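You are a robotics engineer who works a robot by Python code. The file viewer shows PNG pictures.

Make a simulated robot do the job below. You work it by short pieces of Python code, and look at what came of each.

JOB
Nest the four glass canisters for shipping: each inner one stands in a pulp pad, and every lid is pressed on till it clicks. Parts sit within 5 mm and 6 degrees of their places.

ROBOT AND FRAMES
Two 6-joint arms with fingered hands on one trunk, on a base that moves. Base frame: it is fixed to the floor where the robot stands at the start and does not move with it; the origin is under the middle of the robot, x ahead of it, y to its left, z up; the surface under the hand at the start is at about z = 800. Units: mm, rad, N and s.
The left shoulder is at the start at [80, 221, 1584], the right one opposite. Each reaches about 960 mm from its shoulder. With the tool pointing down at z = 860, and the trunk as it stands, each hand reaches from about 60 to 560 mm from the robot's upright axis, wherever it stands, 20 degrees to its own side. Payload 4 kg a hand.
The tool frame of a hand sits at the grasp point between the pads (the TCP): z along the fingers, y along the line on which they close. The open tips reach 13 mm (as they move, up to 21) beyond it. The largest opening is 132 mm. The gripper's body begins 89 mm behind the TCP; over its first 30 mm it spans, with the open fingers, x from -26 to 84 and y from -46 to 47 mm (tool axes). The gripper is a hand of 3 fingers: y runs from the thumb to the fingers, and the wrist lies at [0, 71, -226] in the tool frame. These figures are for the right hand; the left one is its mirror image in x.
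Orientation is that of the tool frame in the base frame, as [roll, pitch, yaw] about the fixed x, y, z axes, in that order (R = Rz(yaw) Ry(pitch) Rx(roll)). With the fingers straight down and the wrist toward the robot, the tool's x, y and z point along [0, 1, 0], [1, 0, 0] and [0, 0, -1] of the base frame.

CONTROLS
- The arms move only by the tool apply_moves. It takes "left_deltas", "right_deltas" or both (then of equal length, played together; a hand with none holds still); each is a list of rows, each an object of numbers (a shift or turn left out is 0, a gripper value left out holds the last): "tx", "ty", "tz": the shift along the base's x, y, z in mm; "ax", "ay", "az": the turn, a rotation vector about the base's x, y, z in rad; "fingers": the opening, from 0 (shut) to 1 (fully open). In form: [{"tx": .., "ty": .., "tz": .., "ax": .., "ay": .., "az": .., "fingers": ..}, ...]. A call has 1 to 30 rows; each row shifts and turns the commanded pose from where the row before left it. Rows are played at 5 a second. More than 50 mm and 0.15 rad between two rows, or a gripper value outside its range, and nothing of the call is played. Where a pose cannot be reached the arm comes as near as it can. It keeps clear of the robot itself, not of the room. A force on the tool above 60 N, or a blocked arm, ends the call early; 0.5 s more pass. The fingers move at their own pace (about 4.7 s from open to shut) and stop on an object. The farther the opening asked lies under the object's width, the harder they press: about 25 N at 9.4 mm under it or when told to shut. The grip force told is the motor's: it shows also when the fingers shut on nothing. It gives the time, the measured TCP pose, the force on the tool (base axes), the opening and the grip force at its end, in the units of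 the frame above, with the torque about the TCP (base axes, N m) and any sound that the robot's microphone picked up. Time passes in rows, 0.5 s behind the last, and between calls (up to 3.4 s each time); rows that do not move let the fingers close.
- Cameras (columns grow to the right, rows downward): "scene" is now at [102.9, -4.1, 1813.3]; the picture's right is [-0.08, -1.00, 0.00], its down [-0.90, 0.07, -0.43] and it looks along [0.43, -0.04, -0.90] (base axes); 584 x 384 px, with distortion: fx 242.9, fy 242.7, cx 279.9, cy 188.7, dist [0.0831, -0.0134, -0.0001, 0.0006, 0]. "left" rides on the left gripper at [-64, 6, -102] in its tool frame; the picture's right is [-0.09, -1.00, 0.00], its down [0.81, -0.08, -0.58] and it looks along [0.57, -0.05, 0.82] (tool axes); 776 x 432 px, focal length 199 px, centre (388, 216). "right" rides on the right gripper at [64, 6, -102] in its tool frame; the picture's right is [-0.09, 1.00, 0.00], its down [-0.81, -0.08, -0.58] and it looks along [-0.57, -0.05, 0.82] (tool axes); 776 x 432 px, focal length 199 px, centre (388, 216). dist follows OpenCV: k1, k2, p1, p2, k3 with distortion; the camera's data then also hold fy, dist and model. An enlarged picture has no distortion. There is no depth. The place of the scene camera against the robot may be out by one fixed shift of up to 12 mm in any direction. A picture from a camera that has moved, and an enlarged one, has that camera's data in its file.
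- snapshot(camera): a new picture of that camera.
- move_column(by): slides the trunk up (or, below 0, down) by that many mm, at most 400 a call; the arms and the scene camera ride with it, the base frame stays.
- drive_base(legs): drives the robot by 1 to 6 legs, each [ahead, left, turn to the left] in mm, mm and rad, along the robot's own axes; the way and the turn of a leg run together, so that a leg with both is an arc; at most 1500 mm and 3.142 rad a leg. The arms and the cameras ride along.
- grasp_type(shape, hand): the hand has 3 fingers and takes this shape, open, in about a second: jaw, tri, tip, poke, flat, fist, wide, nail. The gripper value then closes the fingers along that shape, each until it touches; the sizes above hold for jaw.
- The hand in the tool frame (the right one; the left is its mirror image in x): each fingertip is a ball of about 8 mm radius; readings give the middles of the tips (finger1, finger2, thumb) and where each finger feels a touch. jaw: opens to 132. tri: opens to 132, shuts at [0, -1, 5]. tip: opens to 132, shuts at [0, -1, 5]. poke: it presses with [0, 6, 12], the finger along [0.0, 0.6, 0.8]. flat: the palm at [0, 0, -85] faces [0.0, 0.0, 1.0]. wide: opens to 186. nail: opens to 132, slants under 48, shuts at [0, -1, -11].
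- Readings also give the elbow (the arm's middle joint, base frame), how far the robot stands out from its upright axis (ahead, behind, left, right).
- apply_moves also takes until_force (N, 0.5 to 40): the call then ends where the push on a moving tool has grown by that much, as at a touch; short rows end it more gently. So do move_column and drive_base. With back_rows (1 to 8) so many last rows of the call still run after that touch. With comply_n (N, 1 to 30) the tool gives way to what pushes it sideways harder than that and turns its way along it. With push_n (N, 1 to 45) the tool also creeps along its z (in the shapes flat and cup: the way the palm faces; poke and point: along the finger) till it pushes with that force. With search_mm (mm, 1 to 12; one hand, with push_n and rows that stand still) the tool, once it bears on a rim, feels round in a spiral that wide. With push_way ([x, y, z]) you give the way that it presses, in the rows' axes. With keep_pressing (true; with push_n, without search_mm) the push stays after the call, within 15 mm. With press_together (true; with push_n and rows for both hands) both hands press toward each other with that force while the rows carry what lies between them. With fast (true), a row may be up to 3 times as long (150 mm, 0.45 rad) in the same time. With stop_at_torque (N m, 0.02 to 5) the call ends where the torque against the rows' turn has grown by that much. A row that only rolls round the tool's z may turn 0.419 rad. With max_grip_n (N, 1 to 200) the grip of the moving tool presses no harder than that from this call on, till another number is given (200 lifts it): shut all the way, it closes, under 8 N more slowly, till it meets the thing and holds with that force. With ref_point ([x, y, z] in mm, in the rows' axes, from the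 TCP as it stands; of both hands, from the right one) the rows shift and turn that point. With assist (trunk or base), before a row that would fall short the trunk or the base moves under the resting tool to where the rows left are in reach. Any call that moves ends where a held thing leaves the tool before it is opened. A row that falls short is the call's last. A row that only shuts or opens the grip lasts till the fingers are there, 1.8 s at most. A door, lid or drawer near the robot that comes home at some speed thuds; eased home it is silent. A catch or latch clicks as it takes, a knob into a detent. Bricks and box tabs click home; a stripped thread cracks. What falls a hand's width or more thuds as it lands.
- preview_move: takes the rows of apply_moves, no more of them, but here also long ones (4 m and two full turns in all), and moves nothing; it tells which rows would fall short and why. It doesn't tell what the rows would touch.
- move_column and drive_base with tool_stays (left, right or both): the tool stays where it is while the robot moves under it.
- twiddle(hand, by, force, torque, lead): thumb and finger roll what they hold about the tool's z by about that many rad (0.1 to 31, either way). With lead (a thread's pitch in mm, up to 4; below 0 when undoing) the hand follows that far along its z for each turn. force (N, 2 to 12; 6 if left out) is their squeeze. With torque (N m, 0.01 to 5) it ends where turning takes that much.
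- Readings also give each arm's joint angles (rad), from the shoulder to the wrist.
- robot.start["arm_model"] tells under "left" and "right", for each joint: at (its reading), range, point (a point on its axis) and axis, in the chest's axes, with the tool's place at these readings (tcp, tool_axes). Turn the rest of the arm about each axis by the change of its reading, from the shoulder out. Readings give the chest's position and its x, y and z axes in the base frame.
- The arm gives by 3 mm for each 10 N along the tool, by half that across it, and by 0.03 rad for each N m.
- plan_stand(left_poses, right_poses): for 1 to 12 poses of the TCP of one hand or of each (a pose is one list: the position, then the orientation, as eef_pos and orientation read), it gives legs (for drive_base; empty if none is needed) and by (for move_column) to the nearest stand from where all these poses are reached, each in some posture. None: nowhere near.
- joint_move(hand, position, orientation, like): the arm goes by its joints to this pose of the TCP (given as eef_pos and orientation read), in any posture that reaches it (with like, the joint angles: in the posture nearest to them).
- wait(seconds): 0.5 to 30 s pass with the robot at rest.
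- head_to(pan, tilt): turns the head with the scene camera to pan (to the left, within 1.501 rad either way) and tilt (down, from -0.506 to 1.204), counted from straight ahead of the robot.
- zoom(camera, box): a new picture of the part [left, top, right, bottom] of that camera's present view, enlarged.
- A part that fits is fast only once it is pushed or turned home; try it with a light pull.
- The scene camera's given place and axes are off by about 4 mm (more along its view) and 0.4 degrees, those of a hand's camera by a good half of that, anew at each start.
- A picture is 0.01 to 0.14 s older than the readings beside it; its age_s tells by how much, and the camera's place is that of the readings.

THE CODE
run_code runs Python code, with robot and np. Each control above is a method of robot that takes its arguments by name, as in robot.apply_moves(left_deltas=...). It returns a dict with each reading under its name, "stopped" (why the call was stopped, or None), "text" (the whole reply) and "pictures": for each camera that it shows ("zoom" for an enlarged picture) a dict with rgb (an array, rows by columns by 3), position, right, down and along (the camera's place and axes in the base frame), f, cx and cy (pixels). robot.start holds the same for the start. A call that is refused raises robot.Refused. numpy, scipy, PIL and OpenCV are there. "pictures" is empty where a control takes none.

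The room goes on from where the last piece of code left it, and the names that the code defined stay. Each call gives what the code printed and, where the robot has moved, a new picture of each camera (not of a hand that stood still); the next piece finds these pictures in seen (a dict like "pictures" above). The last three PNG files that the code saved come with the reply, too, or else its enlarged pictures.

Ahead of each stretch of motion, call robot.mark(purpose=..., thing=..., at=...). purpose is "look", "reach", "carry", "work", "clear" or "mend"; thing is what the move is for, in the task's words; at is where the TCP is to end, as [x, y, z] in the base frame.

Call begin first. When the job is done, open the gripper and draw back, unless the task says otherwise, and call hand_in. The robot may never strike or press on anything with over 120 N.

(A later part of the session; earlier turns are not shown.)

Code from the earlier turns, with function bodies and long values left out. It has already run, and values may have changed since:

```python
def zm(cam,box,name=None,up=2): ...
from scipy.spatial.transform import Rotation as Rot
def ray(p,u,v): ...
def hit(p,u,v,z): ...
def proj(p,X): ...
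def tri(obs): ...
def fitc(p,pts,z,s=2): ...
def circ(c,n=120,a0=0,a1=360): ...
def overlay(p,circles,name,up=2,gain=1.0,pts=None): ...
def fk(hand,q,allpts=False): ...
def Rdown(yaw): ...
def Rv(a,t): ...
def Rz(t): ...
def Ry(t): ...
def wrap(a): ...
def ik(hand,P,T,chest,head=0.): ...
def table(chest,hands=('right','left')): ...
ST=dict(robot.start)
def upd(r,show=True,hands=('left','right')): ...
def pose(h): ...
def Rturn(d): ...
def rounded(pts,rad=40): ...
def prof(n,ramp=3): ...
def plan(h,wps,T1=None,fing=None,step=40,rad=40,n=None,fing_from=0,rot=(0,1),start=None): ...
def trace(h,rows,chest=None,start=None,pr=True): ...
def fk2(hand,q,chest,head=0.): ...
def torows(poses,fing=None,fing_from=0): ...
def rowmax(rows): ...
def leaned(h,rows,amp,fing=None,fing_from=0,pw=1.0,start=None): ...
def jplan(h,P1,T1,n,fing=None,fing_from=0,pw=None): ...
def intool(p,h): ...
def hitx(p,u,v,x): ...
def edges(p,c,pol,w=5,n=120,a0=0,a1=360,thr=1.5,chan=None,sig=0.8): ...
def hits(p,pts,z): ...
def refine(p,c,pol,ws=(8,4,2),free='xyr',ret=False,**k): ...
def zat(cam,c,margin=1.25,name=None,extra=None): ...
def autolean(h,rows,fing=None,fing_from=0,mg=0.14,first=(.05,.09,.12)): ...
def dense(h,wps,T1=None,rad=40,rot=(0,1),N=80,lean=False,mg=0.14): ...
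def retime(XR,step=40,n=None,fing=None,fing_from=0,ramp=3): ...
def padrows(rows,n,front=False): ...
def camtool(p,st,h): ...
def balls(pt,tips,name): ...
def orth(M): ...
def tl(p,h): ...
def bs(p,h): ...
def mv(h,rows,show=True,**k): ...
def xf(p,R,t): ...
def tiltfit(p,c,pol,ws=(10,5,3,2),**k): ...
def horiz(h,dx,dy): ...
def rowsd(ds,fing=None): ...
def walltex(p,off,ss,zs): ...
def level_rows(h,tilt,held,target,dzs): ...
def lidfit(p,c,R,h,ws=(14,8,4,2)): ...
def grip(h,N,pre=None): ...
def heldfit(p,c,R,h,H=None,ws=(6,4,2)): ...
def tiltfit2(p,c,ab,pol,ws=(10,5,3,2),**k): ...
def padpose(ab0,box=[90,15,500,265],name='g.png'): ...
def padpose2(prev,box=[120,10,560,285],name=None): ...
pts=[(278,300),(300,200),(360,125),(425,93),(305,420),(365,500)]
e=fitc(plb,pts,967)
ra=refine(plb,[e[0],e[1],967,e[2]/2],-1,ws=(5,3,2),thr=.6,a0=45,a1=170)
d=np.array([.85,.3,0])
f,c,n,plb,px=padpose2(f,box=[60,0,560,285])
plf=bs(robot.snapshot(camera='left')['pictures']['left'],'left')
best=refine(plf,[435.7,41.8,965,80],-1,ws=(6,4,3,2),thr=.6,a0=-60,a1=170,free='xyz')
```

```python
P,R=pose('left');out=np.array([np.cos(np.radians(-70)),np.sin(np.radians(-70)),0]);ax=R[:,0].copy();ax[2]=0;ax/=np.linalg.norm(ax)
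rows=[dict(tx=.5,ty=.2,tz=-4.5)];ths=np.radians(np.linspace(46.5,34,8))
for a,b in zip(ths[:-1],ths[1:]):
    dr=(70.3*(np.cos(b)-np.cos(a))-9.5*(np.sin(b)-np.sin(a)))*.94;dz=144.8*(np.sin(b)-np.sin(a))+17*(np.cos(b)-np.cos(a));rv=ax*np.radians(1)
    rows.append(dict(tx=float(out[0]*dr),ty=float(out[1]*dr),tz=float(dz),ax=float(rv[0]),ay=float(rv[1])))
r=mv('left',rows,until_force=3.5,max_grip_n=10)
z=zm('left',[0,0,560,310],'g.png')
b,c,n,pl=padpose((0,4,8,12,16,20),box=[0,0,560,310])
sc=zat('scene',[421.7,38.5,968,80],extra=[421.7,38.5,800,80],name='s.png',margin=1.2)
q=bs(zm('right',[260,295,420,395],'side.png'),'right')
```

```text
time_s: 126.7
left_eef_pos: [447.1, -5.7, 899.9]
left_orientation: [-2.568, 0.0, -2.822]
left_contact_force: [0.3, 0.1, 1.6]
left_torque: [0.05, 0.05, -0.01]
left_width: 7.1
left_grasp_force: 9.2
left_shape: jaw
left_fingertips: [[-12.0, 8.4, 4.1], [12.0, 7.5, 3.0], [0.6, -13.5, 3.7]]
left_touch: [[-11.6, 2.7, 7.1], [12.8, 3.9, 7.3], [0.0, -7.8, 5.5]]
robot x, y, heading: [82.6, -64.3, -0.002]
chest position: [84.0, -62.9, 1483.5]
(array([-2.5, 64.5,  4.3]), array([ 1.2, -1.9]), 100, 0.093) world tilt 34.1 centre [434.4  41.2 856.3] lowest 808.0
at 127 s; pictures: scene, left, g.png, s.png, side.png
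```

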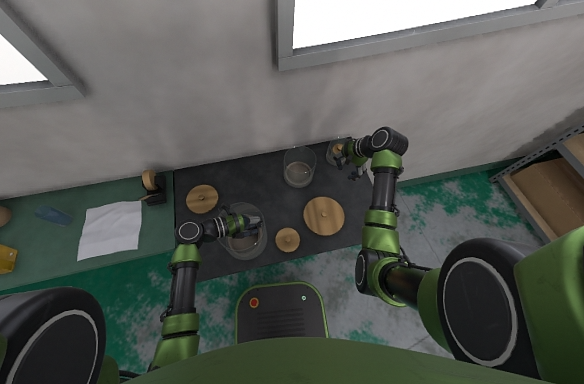

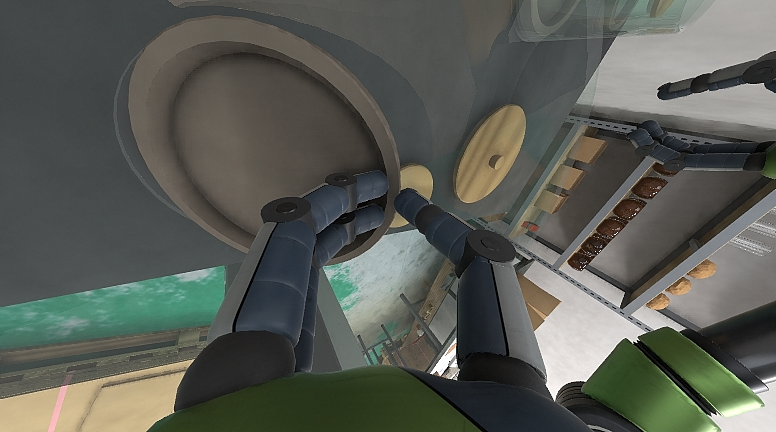

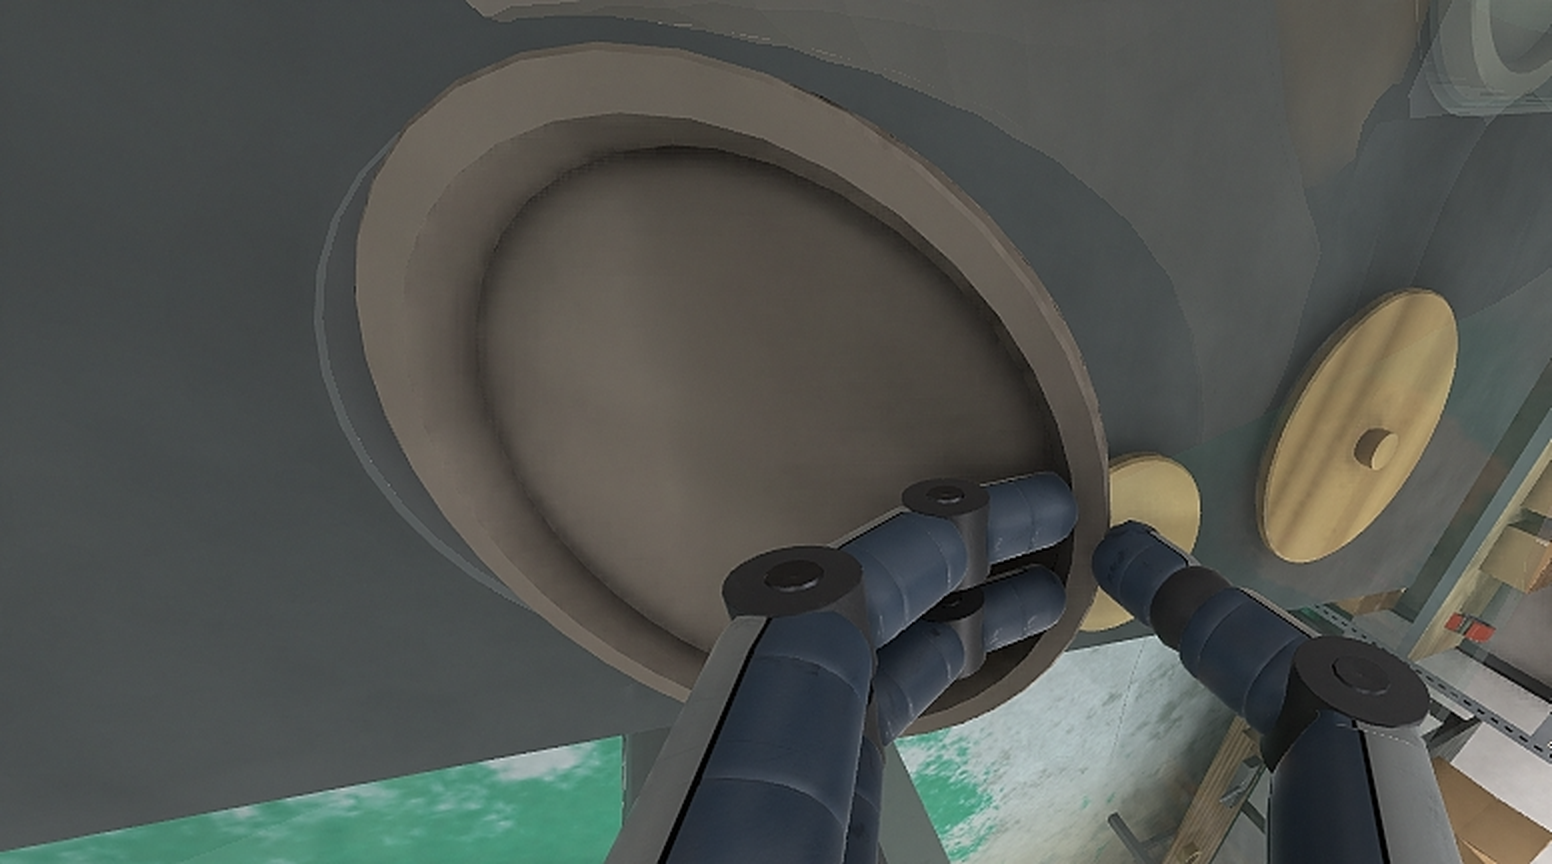

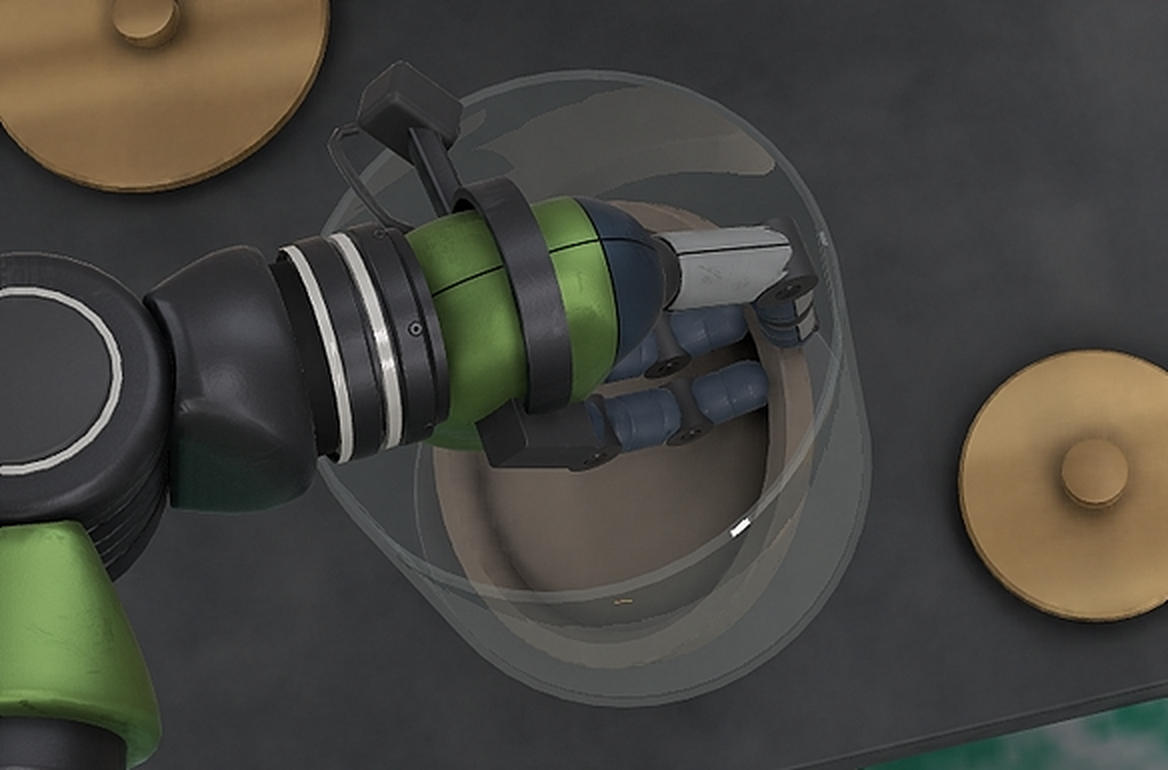

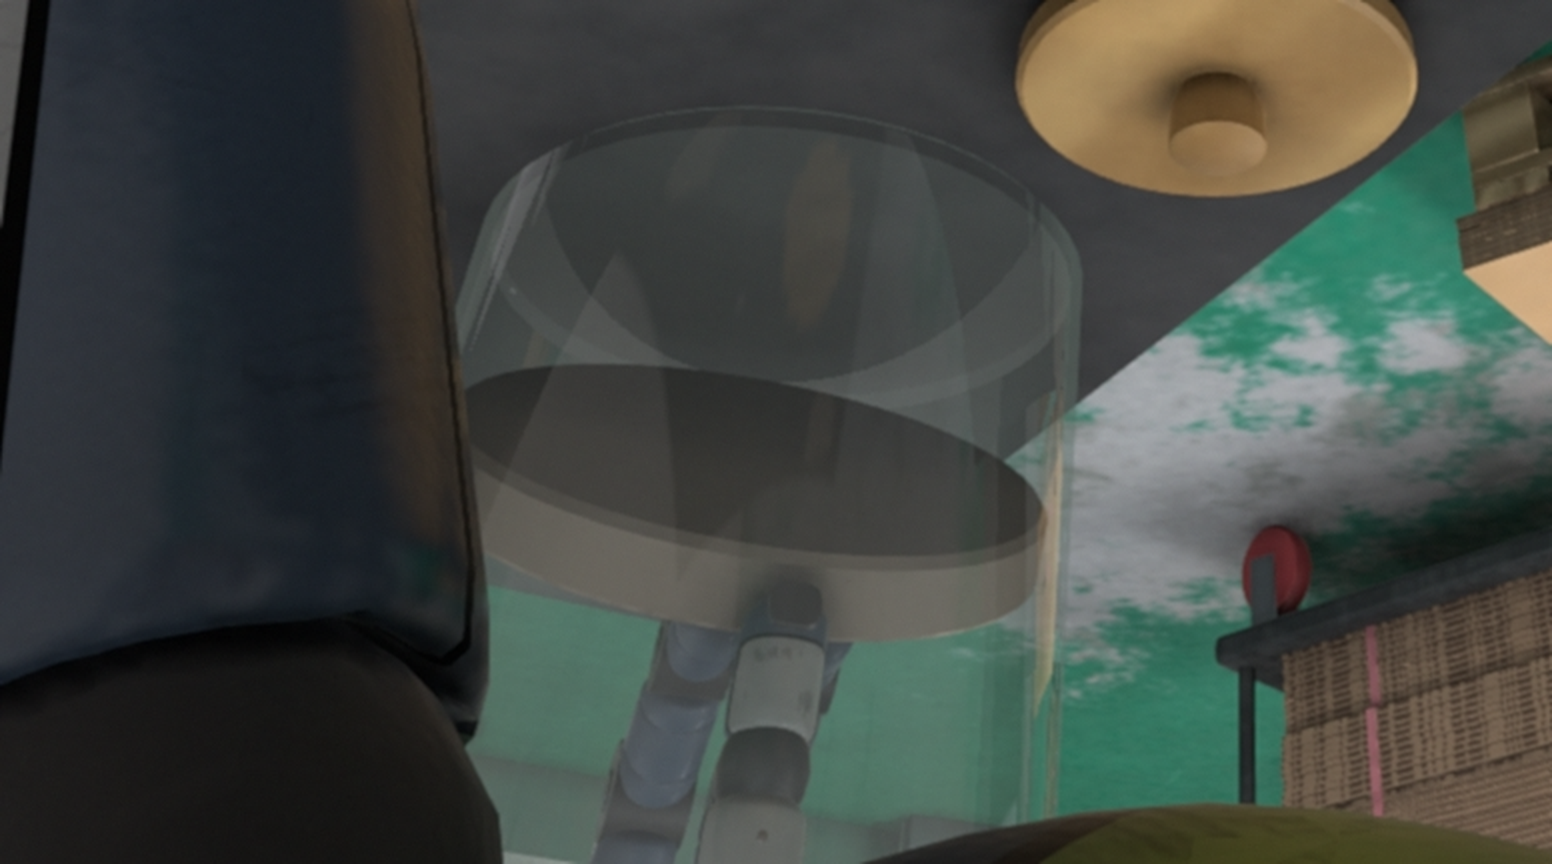

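```python
robot.mark(purpose='clear',thing='large pulp pad',at=[447,-6,900])
r=mv('left',[dict(fingers=15/132),dict(tz=0.),dict(tz=0.)])
plb=bs(zm('left',[80,0,480,225],'g.png'),'left')
print(tiltfit(plb,[435.7,41.8,821,75],-1,ws=(12,8,4,2)),tiltfit(plb,[435.7,41.8,821.5,67],+1,ws=(12,8,4,2)))
sc=zat('scene',[421.7,38.5,968,80],extra=[421.7,38.5,800,80],name='s.png',margin=1.2)
q=bs(zm('right',[260,295,420,395],'side.png'),'right')
```

```text
time_s: 128.1
left_eef_pos: [447.0, -5.7, 899.9]
left_orientation: [-2.566, 0.001, -2.818]
left_contact_force: [-0.1, 0.1, 0.5]
left_mean force: [0.02, -0.17, 0.11]
left_torque: [0.0, 0.0, 0.0]
left_width: 14.2
left_grasp_force: 0.2
left_shape: jaw
left_fingertips: [[-11.7, 14.8, 5.3], [11.9, 15.4, 5.4], [0.0, -17.0, 4.1]]
robot x, y, heading: [82.6, -64.3, -0.002]
chest position: [84.1, -62.8, 1483.5]
(array([434.5,  41.3, 820. ]), array([-0.1,  0.5]), 114, 0.07) (array([434.6,  41.4, 821.7]), array([ 0.3, -0. ]), 122, 0.07)
at 128 s; pictures: scene, left, g.png, s.png, side.png
```

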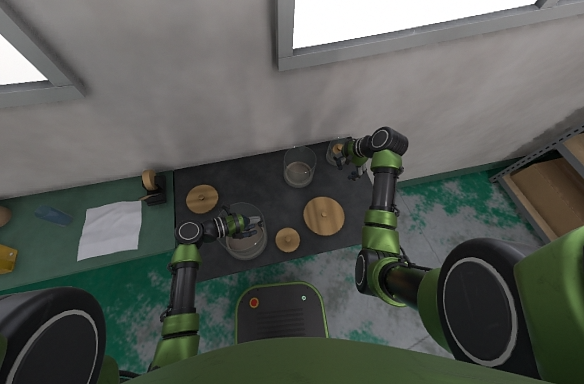

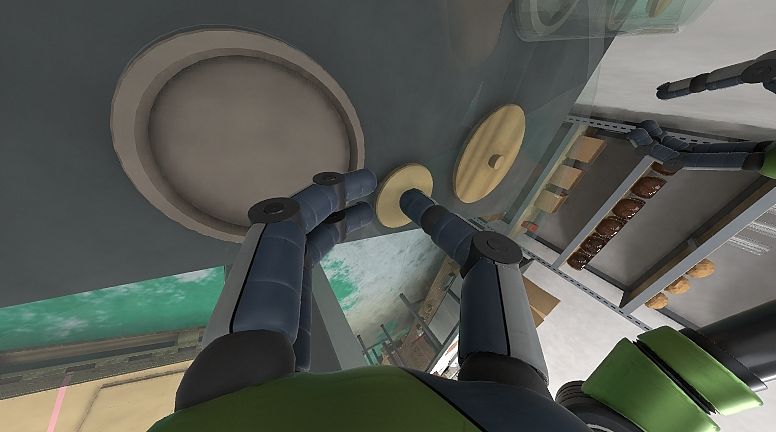

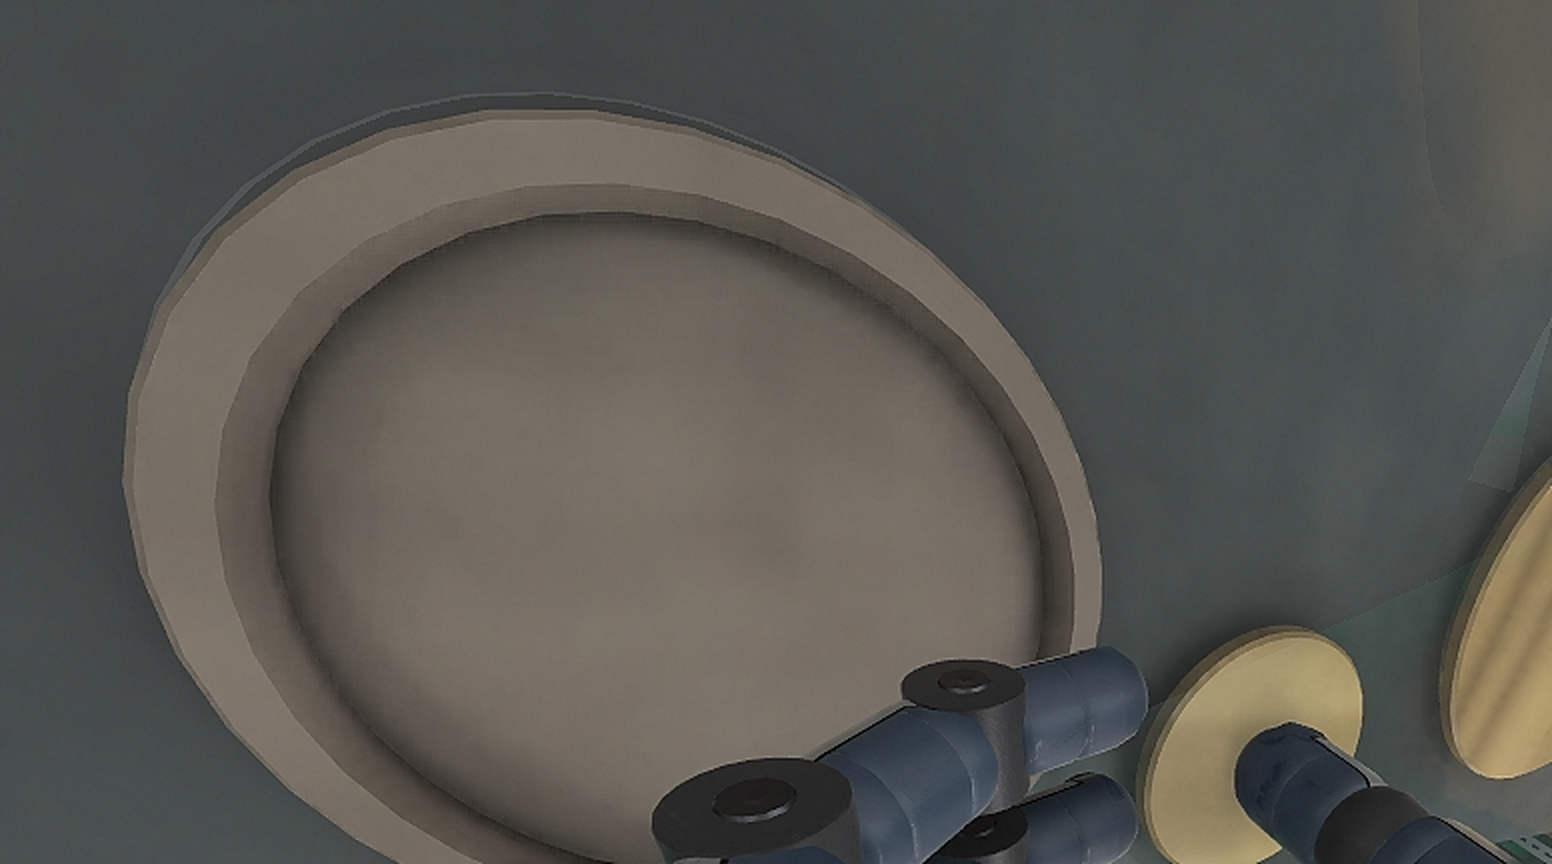

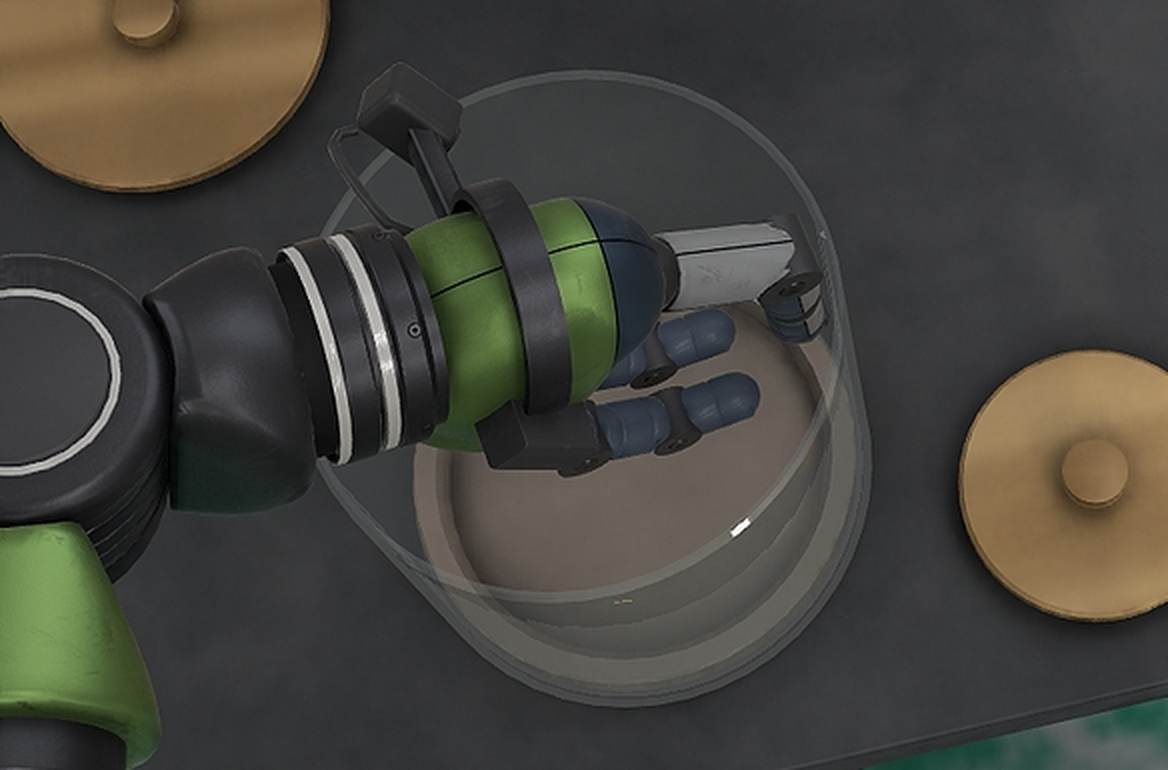

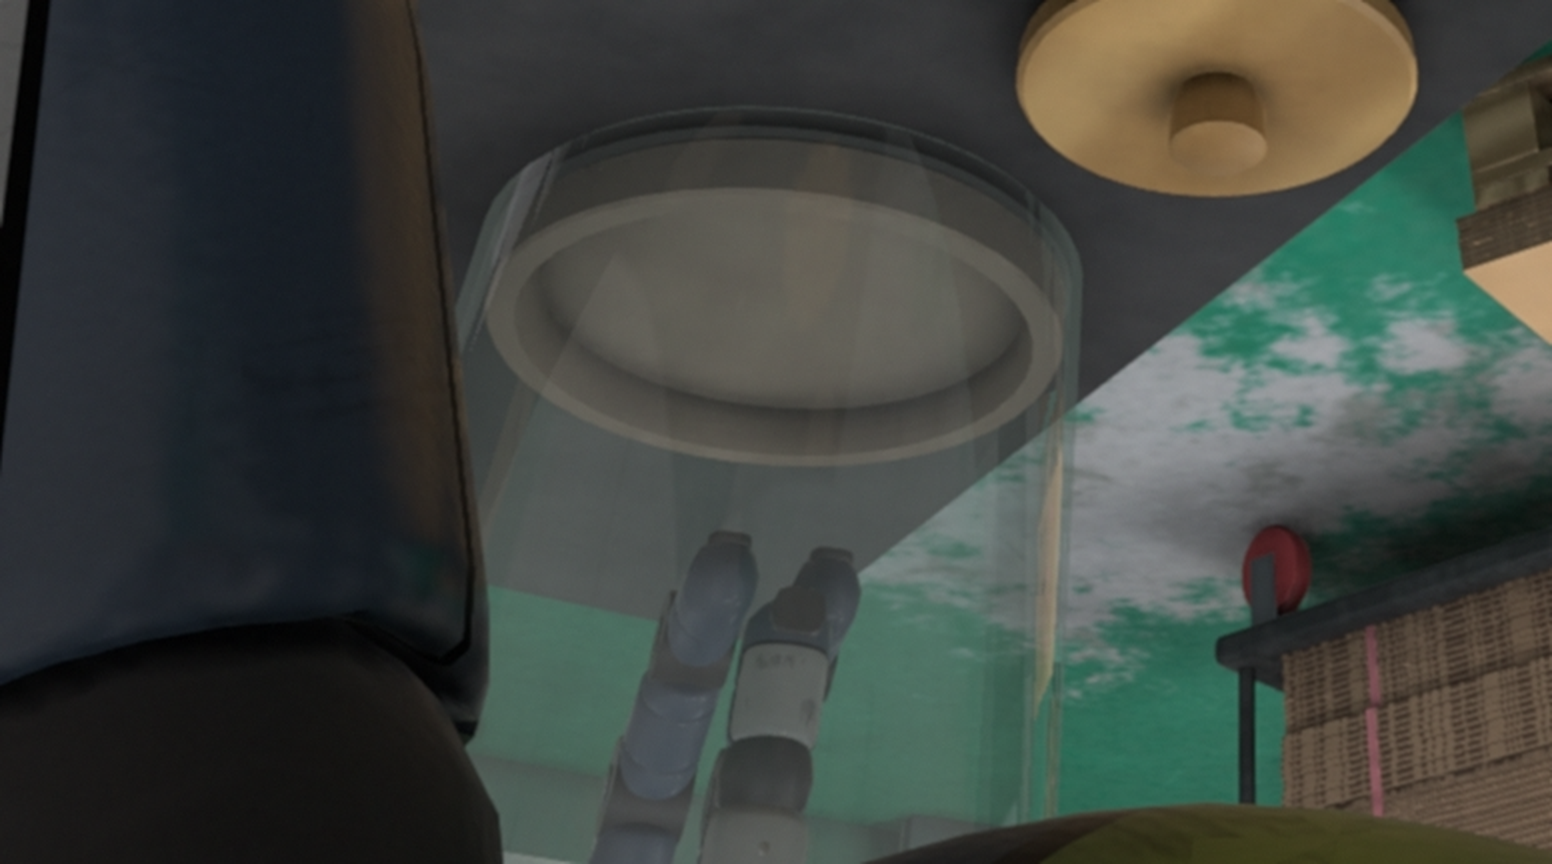

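```python
padLpos=np.array([434.6,41.4,821.5]);Apos=np.array([435.7,41.8,965])
PL,RL=pose('left');PR,RR=pose('right')
L=retime(dense('left',[[441,10,1020],(560,160,1010),(613,212,940),(613,212,860)],Rturn(130),rad=35,rot=(.22,.85)),step=36,fing=33,fing_from=5)
Rr=retime(dense('right',[(450,-170,890),(415,-115,860)],Rturn(-115),rad=40),step=34)
n=len(L)+3;L=padrows(L,n);Rr=padrows(Rr,n,True);o=trace('left',L);trace('right',Rr)
print([np.round(x[0]).tolist() for x in o[:10]])
t=robot.preview_move(left_deltas=L,right_deltas=Rr)['text'];print(t)
if t.startswith('every'):
    robot.mark(purpose='reach',thing='lid of the third canister',at=[415,-115,831])
    r=upd(robot.apply_moves(left_deltas=L,right_deltas=Rr))
    p=tl(zm('right',[265,100,515,239],'g.png'),'right');c=lidfit(p,[0,0,43],46,'right',ws=(24,14,8,4,2))
```

```text
20 rows, margins [0.68 0.62 0.53 0.43 0.35 0.36 0.39 0.42 0.39 0.37 0.39 0.43 0.49 0.57
 0.64 0.68 0.69 0.69 0.69 0.69]
20 rows, margins [0.56 0.56 0.56 0.56 0.56 0.56 0.56 0.56 0.56 0.57 0.58 0.6  0.63 0.61
 0.59 0.57 0.58 0.6  0.62 0.63]
[[447.0, -5.0, 907.0], [446.0, -3.0, 924.0], [444.0, 1.0, 953.0], [443.0, 6.0, 986.0], [449.0, 20.0, 1014.0], [469.0, 46.0, 1018.0], [490.0, 72.0, 1016.0], [511.0, 98.0, 1014.0], [532.0, 124.0, 1012.0], [553.0, 150.0, 1008.0]]
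every row is in reach
left fingertips at the last pose, as now bent (base frame): [[614.0, 231.0, 854.0], [596.0, 216.0, 854.0], [626.0, 199.0, 855.0]]
right fingertips at the last pose, as now bent (base frame): [[415.0, -141.0, 854.0], [393.0, -131.0, 854.0], [426.0, -91.0, 855.0]]
time_s: 133.0
left_eef_pos: [615.0, 213.2, 860.7]
left_orientation: [3.139, -0.003, -2.451]
left_contact_force: [-0.7, -0.4, 0.5]
left_torque: [0.01, 0.0, 0.0]
left_width: 32.0
left_grasp_force: 0.1
left_shape: jaw
left_fingertips: [[-12.4, 24.8, 4.8], [12.2, 23.9, 4.6], [-0.3, -26.1, 3.3]]
right_eef_pos: [413.6, -113.1, 860.4]
right_orientation: [-3.14, -0.003, -0.438]
right_contact_force: [0.4, 0.5, 0.4]
right_torque: [-0.05, -0.04, 0.01]
right_width: 32.3
right_grasp_force: 0.1
right_shape: jaw
right_fingertips: [[11.9, 24.1, 5.3], [-12.1, 23.9, 5.7], [0.3, -26.0, 4.2]]
robot x, y, heading: [82.6, -64.3, -0.002]
chest position: [83.9, -62.1, 1483.2]
lid edge (array([ 1.6, -0.4, 44.5, 45.8]), (75, 0.05)) knob (array([ 2. , -0.5, 29.9, 10.9]), (98, 0.07))
at 133 s; pictures: scene, right, left, g.png
```

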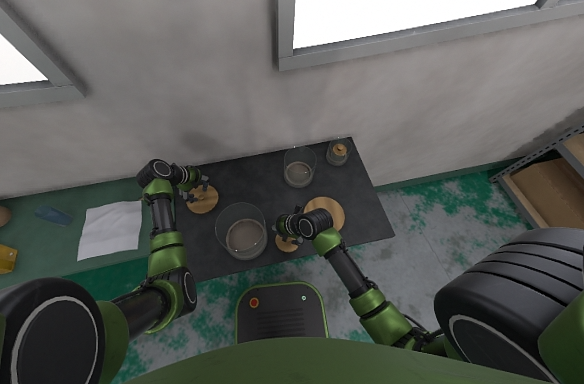

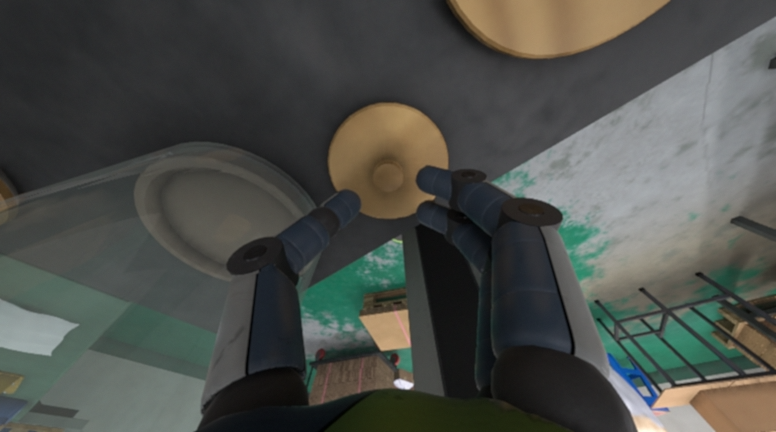

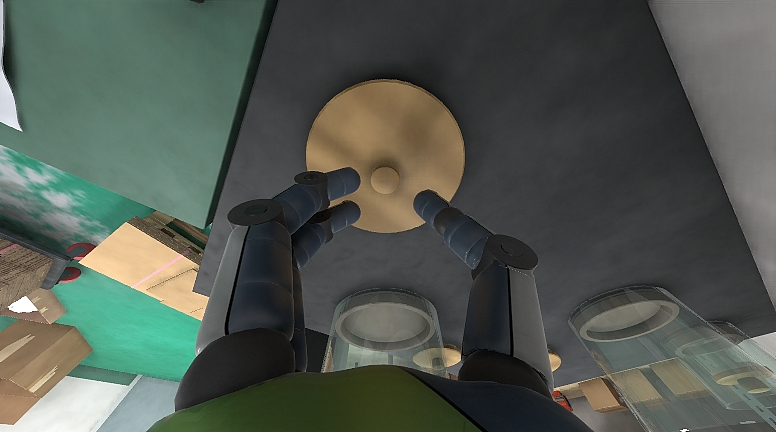

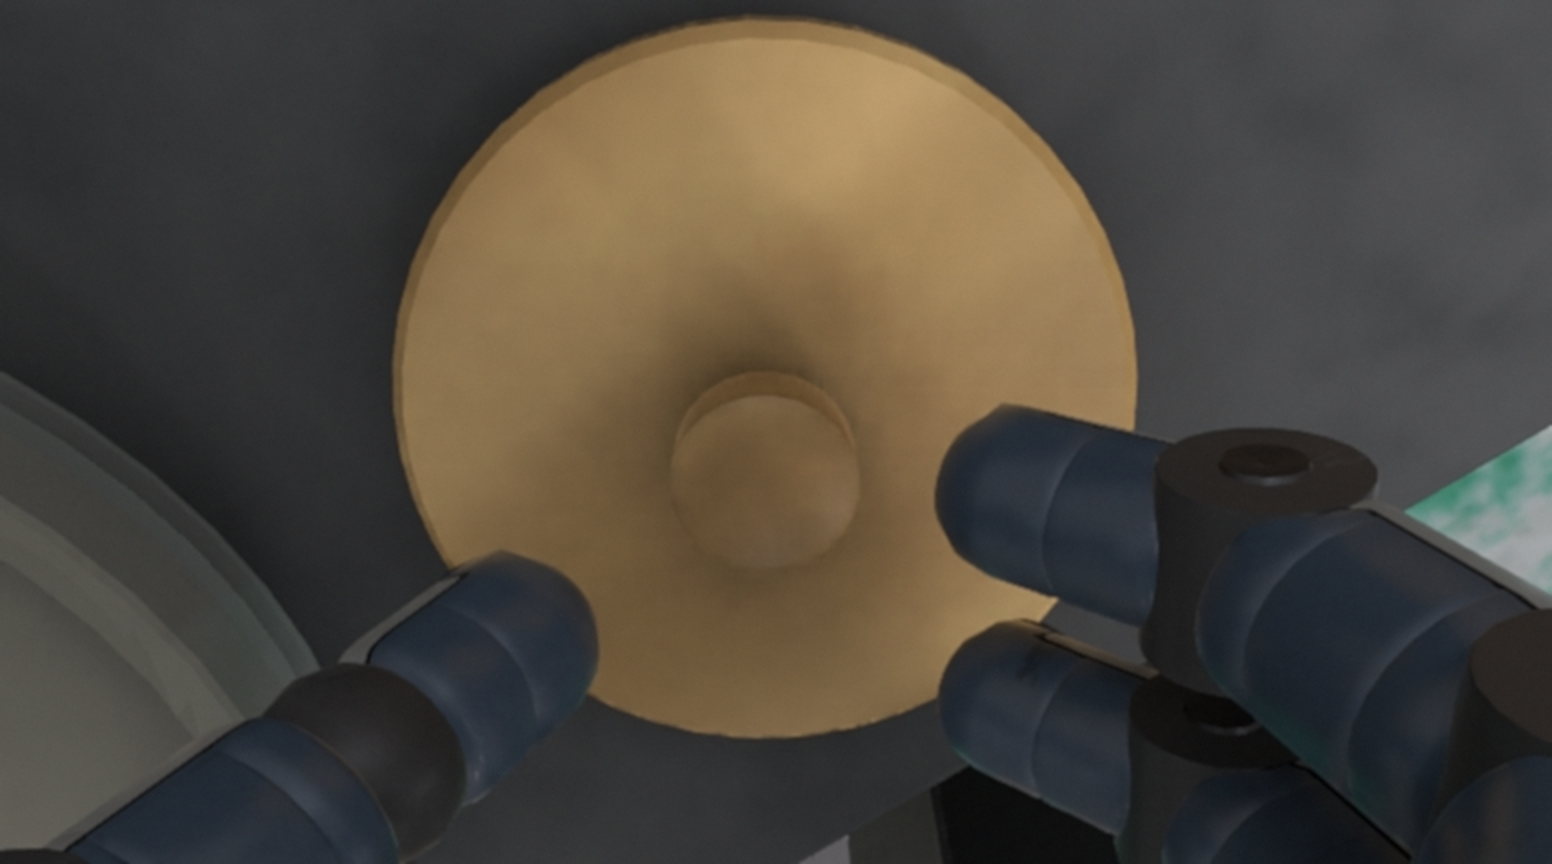

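```python
def down_to_knob(h,c,R,aim,box):
    d=horiz(h,c[0]-aim[0],c[1]-aim[1]);dz=c[2]-aim[2]-.6;w=np.diff(np.r_[0,prof(6,2)])
    r=mv(h,rowsd([d*(1/3 if i<3 else 0)+[0,0,-dz*w[i]] for i in range(6)]),until_force=3,show=False);print(r['stopped'],ST[h+'_contact_force'])
    p=tl(zm(h,box,'g.png'),h);return lidfit(p,aim,R,h)
c=down_to_knob('right',c+[.2,0,0],46,[.4,1.3,13.8],[265,100,515,239])
if abs(c[0]-.4)<2 and abs(c[2]-14)<2.5:
    pre=rowsd([horiz('right',c[0]-.4,c[1]-1.3)+[0,0,-(c[2]-13.8)]],fing=0)
    grip('right',18,pre)
    p=tl(zm('right',[265,100,515,239],'g.png'),'right')
```

```text
None [-0.4, -0.4, -0.4]
lid edge (array([-0.9,  1. , 16. , 45.8]), (44, 0.06)) knob (array([-0.6,  0.8,  1.4, 10.9]), (106, 0.06))
time_s: 136.5
right_eef_pos: [416.0, -112.9, 832.4]
right_orientation: [3.141, -0.003, -0.438]
right_contact_force: [-0.2, -1.2, -0.2]
right_mean force: [0.24, 0.05, 0.32]
right_torque: [-0.03, 0.01, 0.01]
right_width: 13.3
right_grasp_force: 17.4
right_shape: jaw
right_fingertips: [[11.9, 14.9, 4.9], [-12.4, 14.9, 5.2], [0.5, -13.0, 3.1]]
right_touch: [[7.1, 11.4, 5.0], [-8.3, 10.8, 5.4], [-1.5, -6.7, 2.4]]
robot x, y, heading: [82.6, -64.3, -0.002]
chest position: [83.9, -62.1, 1483.2]
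at 137 s; pictures: scene, right, g.png
```

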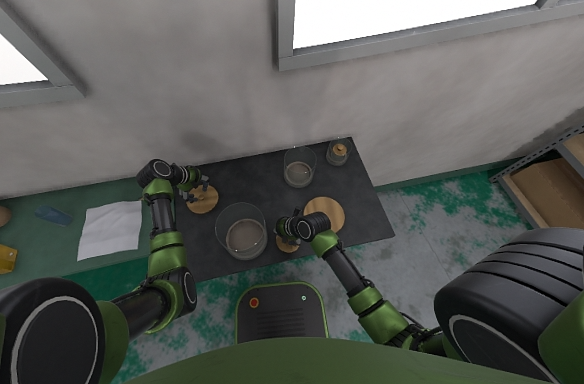

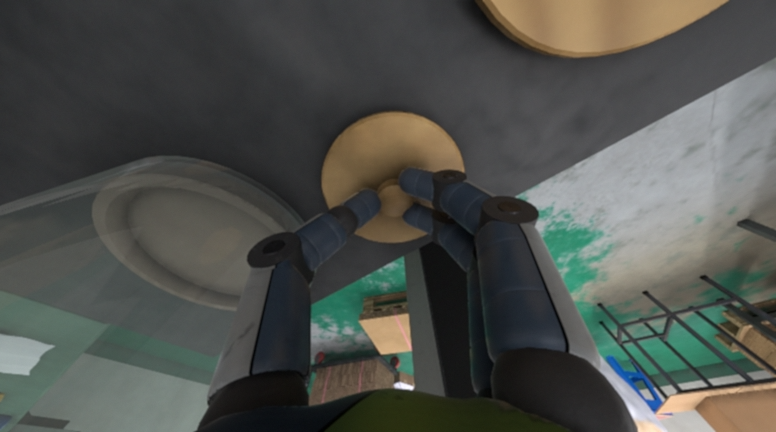

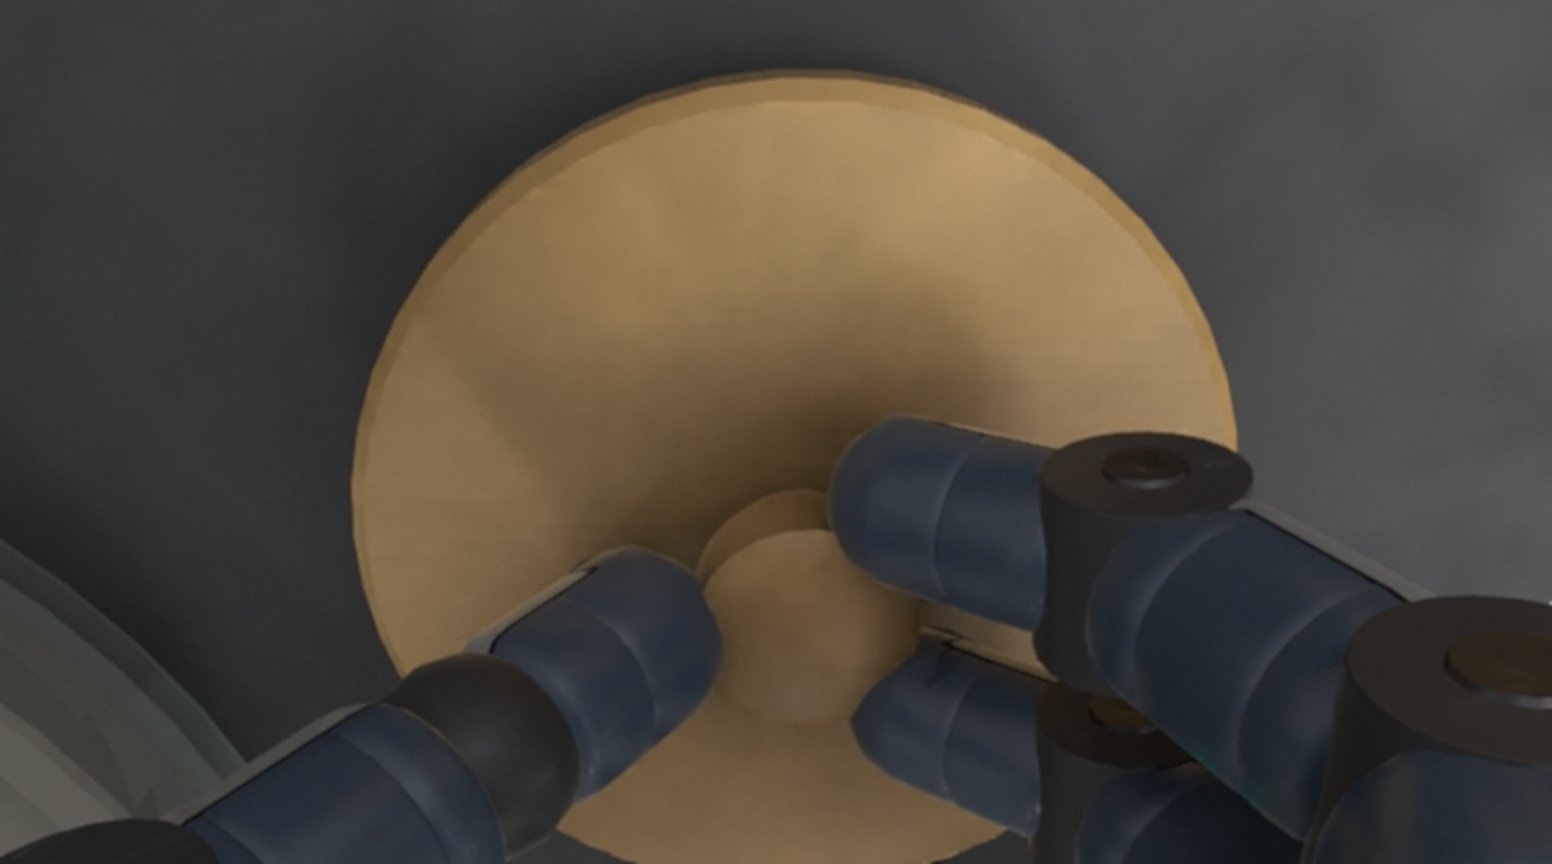

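```python
robot.mark(purpose='carry',thing='lid of the third canister',at=[771,-367,910])
P,R=pose('right');T1=Rturn(-143);tg=np.array([769,-368,0])-T1@np.array([-.8,2.5,0]);tg[2]=933
rows=retime(dense('right',[P+[0,-4,40],(570,-350,938),tg],T1,rad=80,rot=(.2,.9)),step=42)
trace('right',rows);t=robot.preview_move(right_deltas=rows)['text'];print(t)
if t.startswith('every'):
    r=mv('right',rows)
    p=tl(zm('right',[245,88,535,250],'g.png'),'right')
    lf=tiltfit(p,[-.8,2.5,14.8,45.8],-1,ws=(8,5,3,2),chan=[1,0,-1],thr=2);print('lid',lf)
    print('lid lum',tiltfit(p,[-.8,2.5,14.8,45.8],-1,ws=(8,5,3,2),thr=2))
    p2=tl(zm('right',[305,90,480,187]),'right')
    a=refine(p2,[-.8,2.5,43.5,46],-1,ws=(20,12,6,3,2),a0=-75,a1=75,thr=.6,free='xy');b=refine(p2,[*a[0][:3],43],+1,ws=(6,4,2),a0=-50,a1=50,thr=.4,free='xy');cc=refine(p2,[*a[0][:2],128.5,46],-1,ws=(14,8,4,2),a0=-40,a1=40,thr=.6,free='xy');print(a,b,cc)
    overlay(p2,[a[0],b[0],cc[0]],'o.png',gain=1.7)
```

```text
15 rows, margins [0.69 0.62 0.58 0.58 0.59 0.59 0.54 0.52 0.52 0.56 0.63 0.71 0.77 0.81
 0.83]
every row is in reach
right fingertips at the last pose, as now bent (base frame): [[766.0, -386.0, 926.0], [752.0, -367.0, 926.0], [781.0, -359.0, 928.0]]
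time_s: 140.1
right_eef_pos: [771.0, -367.4, 928.2]
right_orientation: [-3.136, 0.006, -0.926]
right_contact_force: [0.0, 0.9, -0.8]
right_torque: [0.02, -0.02, -0.02]
right_width: 12.6
right_grasp_force: 17.9
right_shape: jaw
right_fingertips: [[12.3, 13.9, 4.3], [-12.4, 14.9, 5.2], [0.5, -13.0, 3.1]]
right_touch: [[7.3, 11.3, 4.8], [-8.1, 11.2, 4.6], [-0.2, -6.6, 3.3]]
robot x, y, heading: [82.6, -64.3, -0.002]
chest position: [86.9, -62.8, 1482.6]
lid (array([ 0.5,  2.7, 14.6]), array([ 2. , -0.9]), 135, 0.089)
lid lum (array([ 0.2,  2.7, 14.3]), array([1.9, 0. ]), 119, 0.033)
(array([-1.1,  1.2, 43.5, 46. ]), (47, 0.07)) (array([-1.3,  1.1, 43.5, 43. ]), (3, 0.08)) (array([ -0.5,   2. , 128.5,  46. ]), (120, 0.1))
at 140 s; pictures: scene, right, g.png, o.png
```

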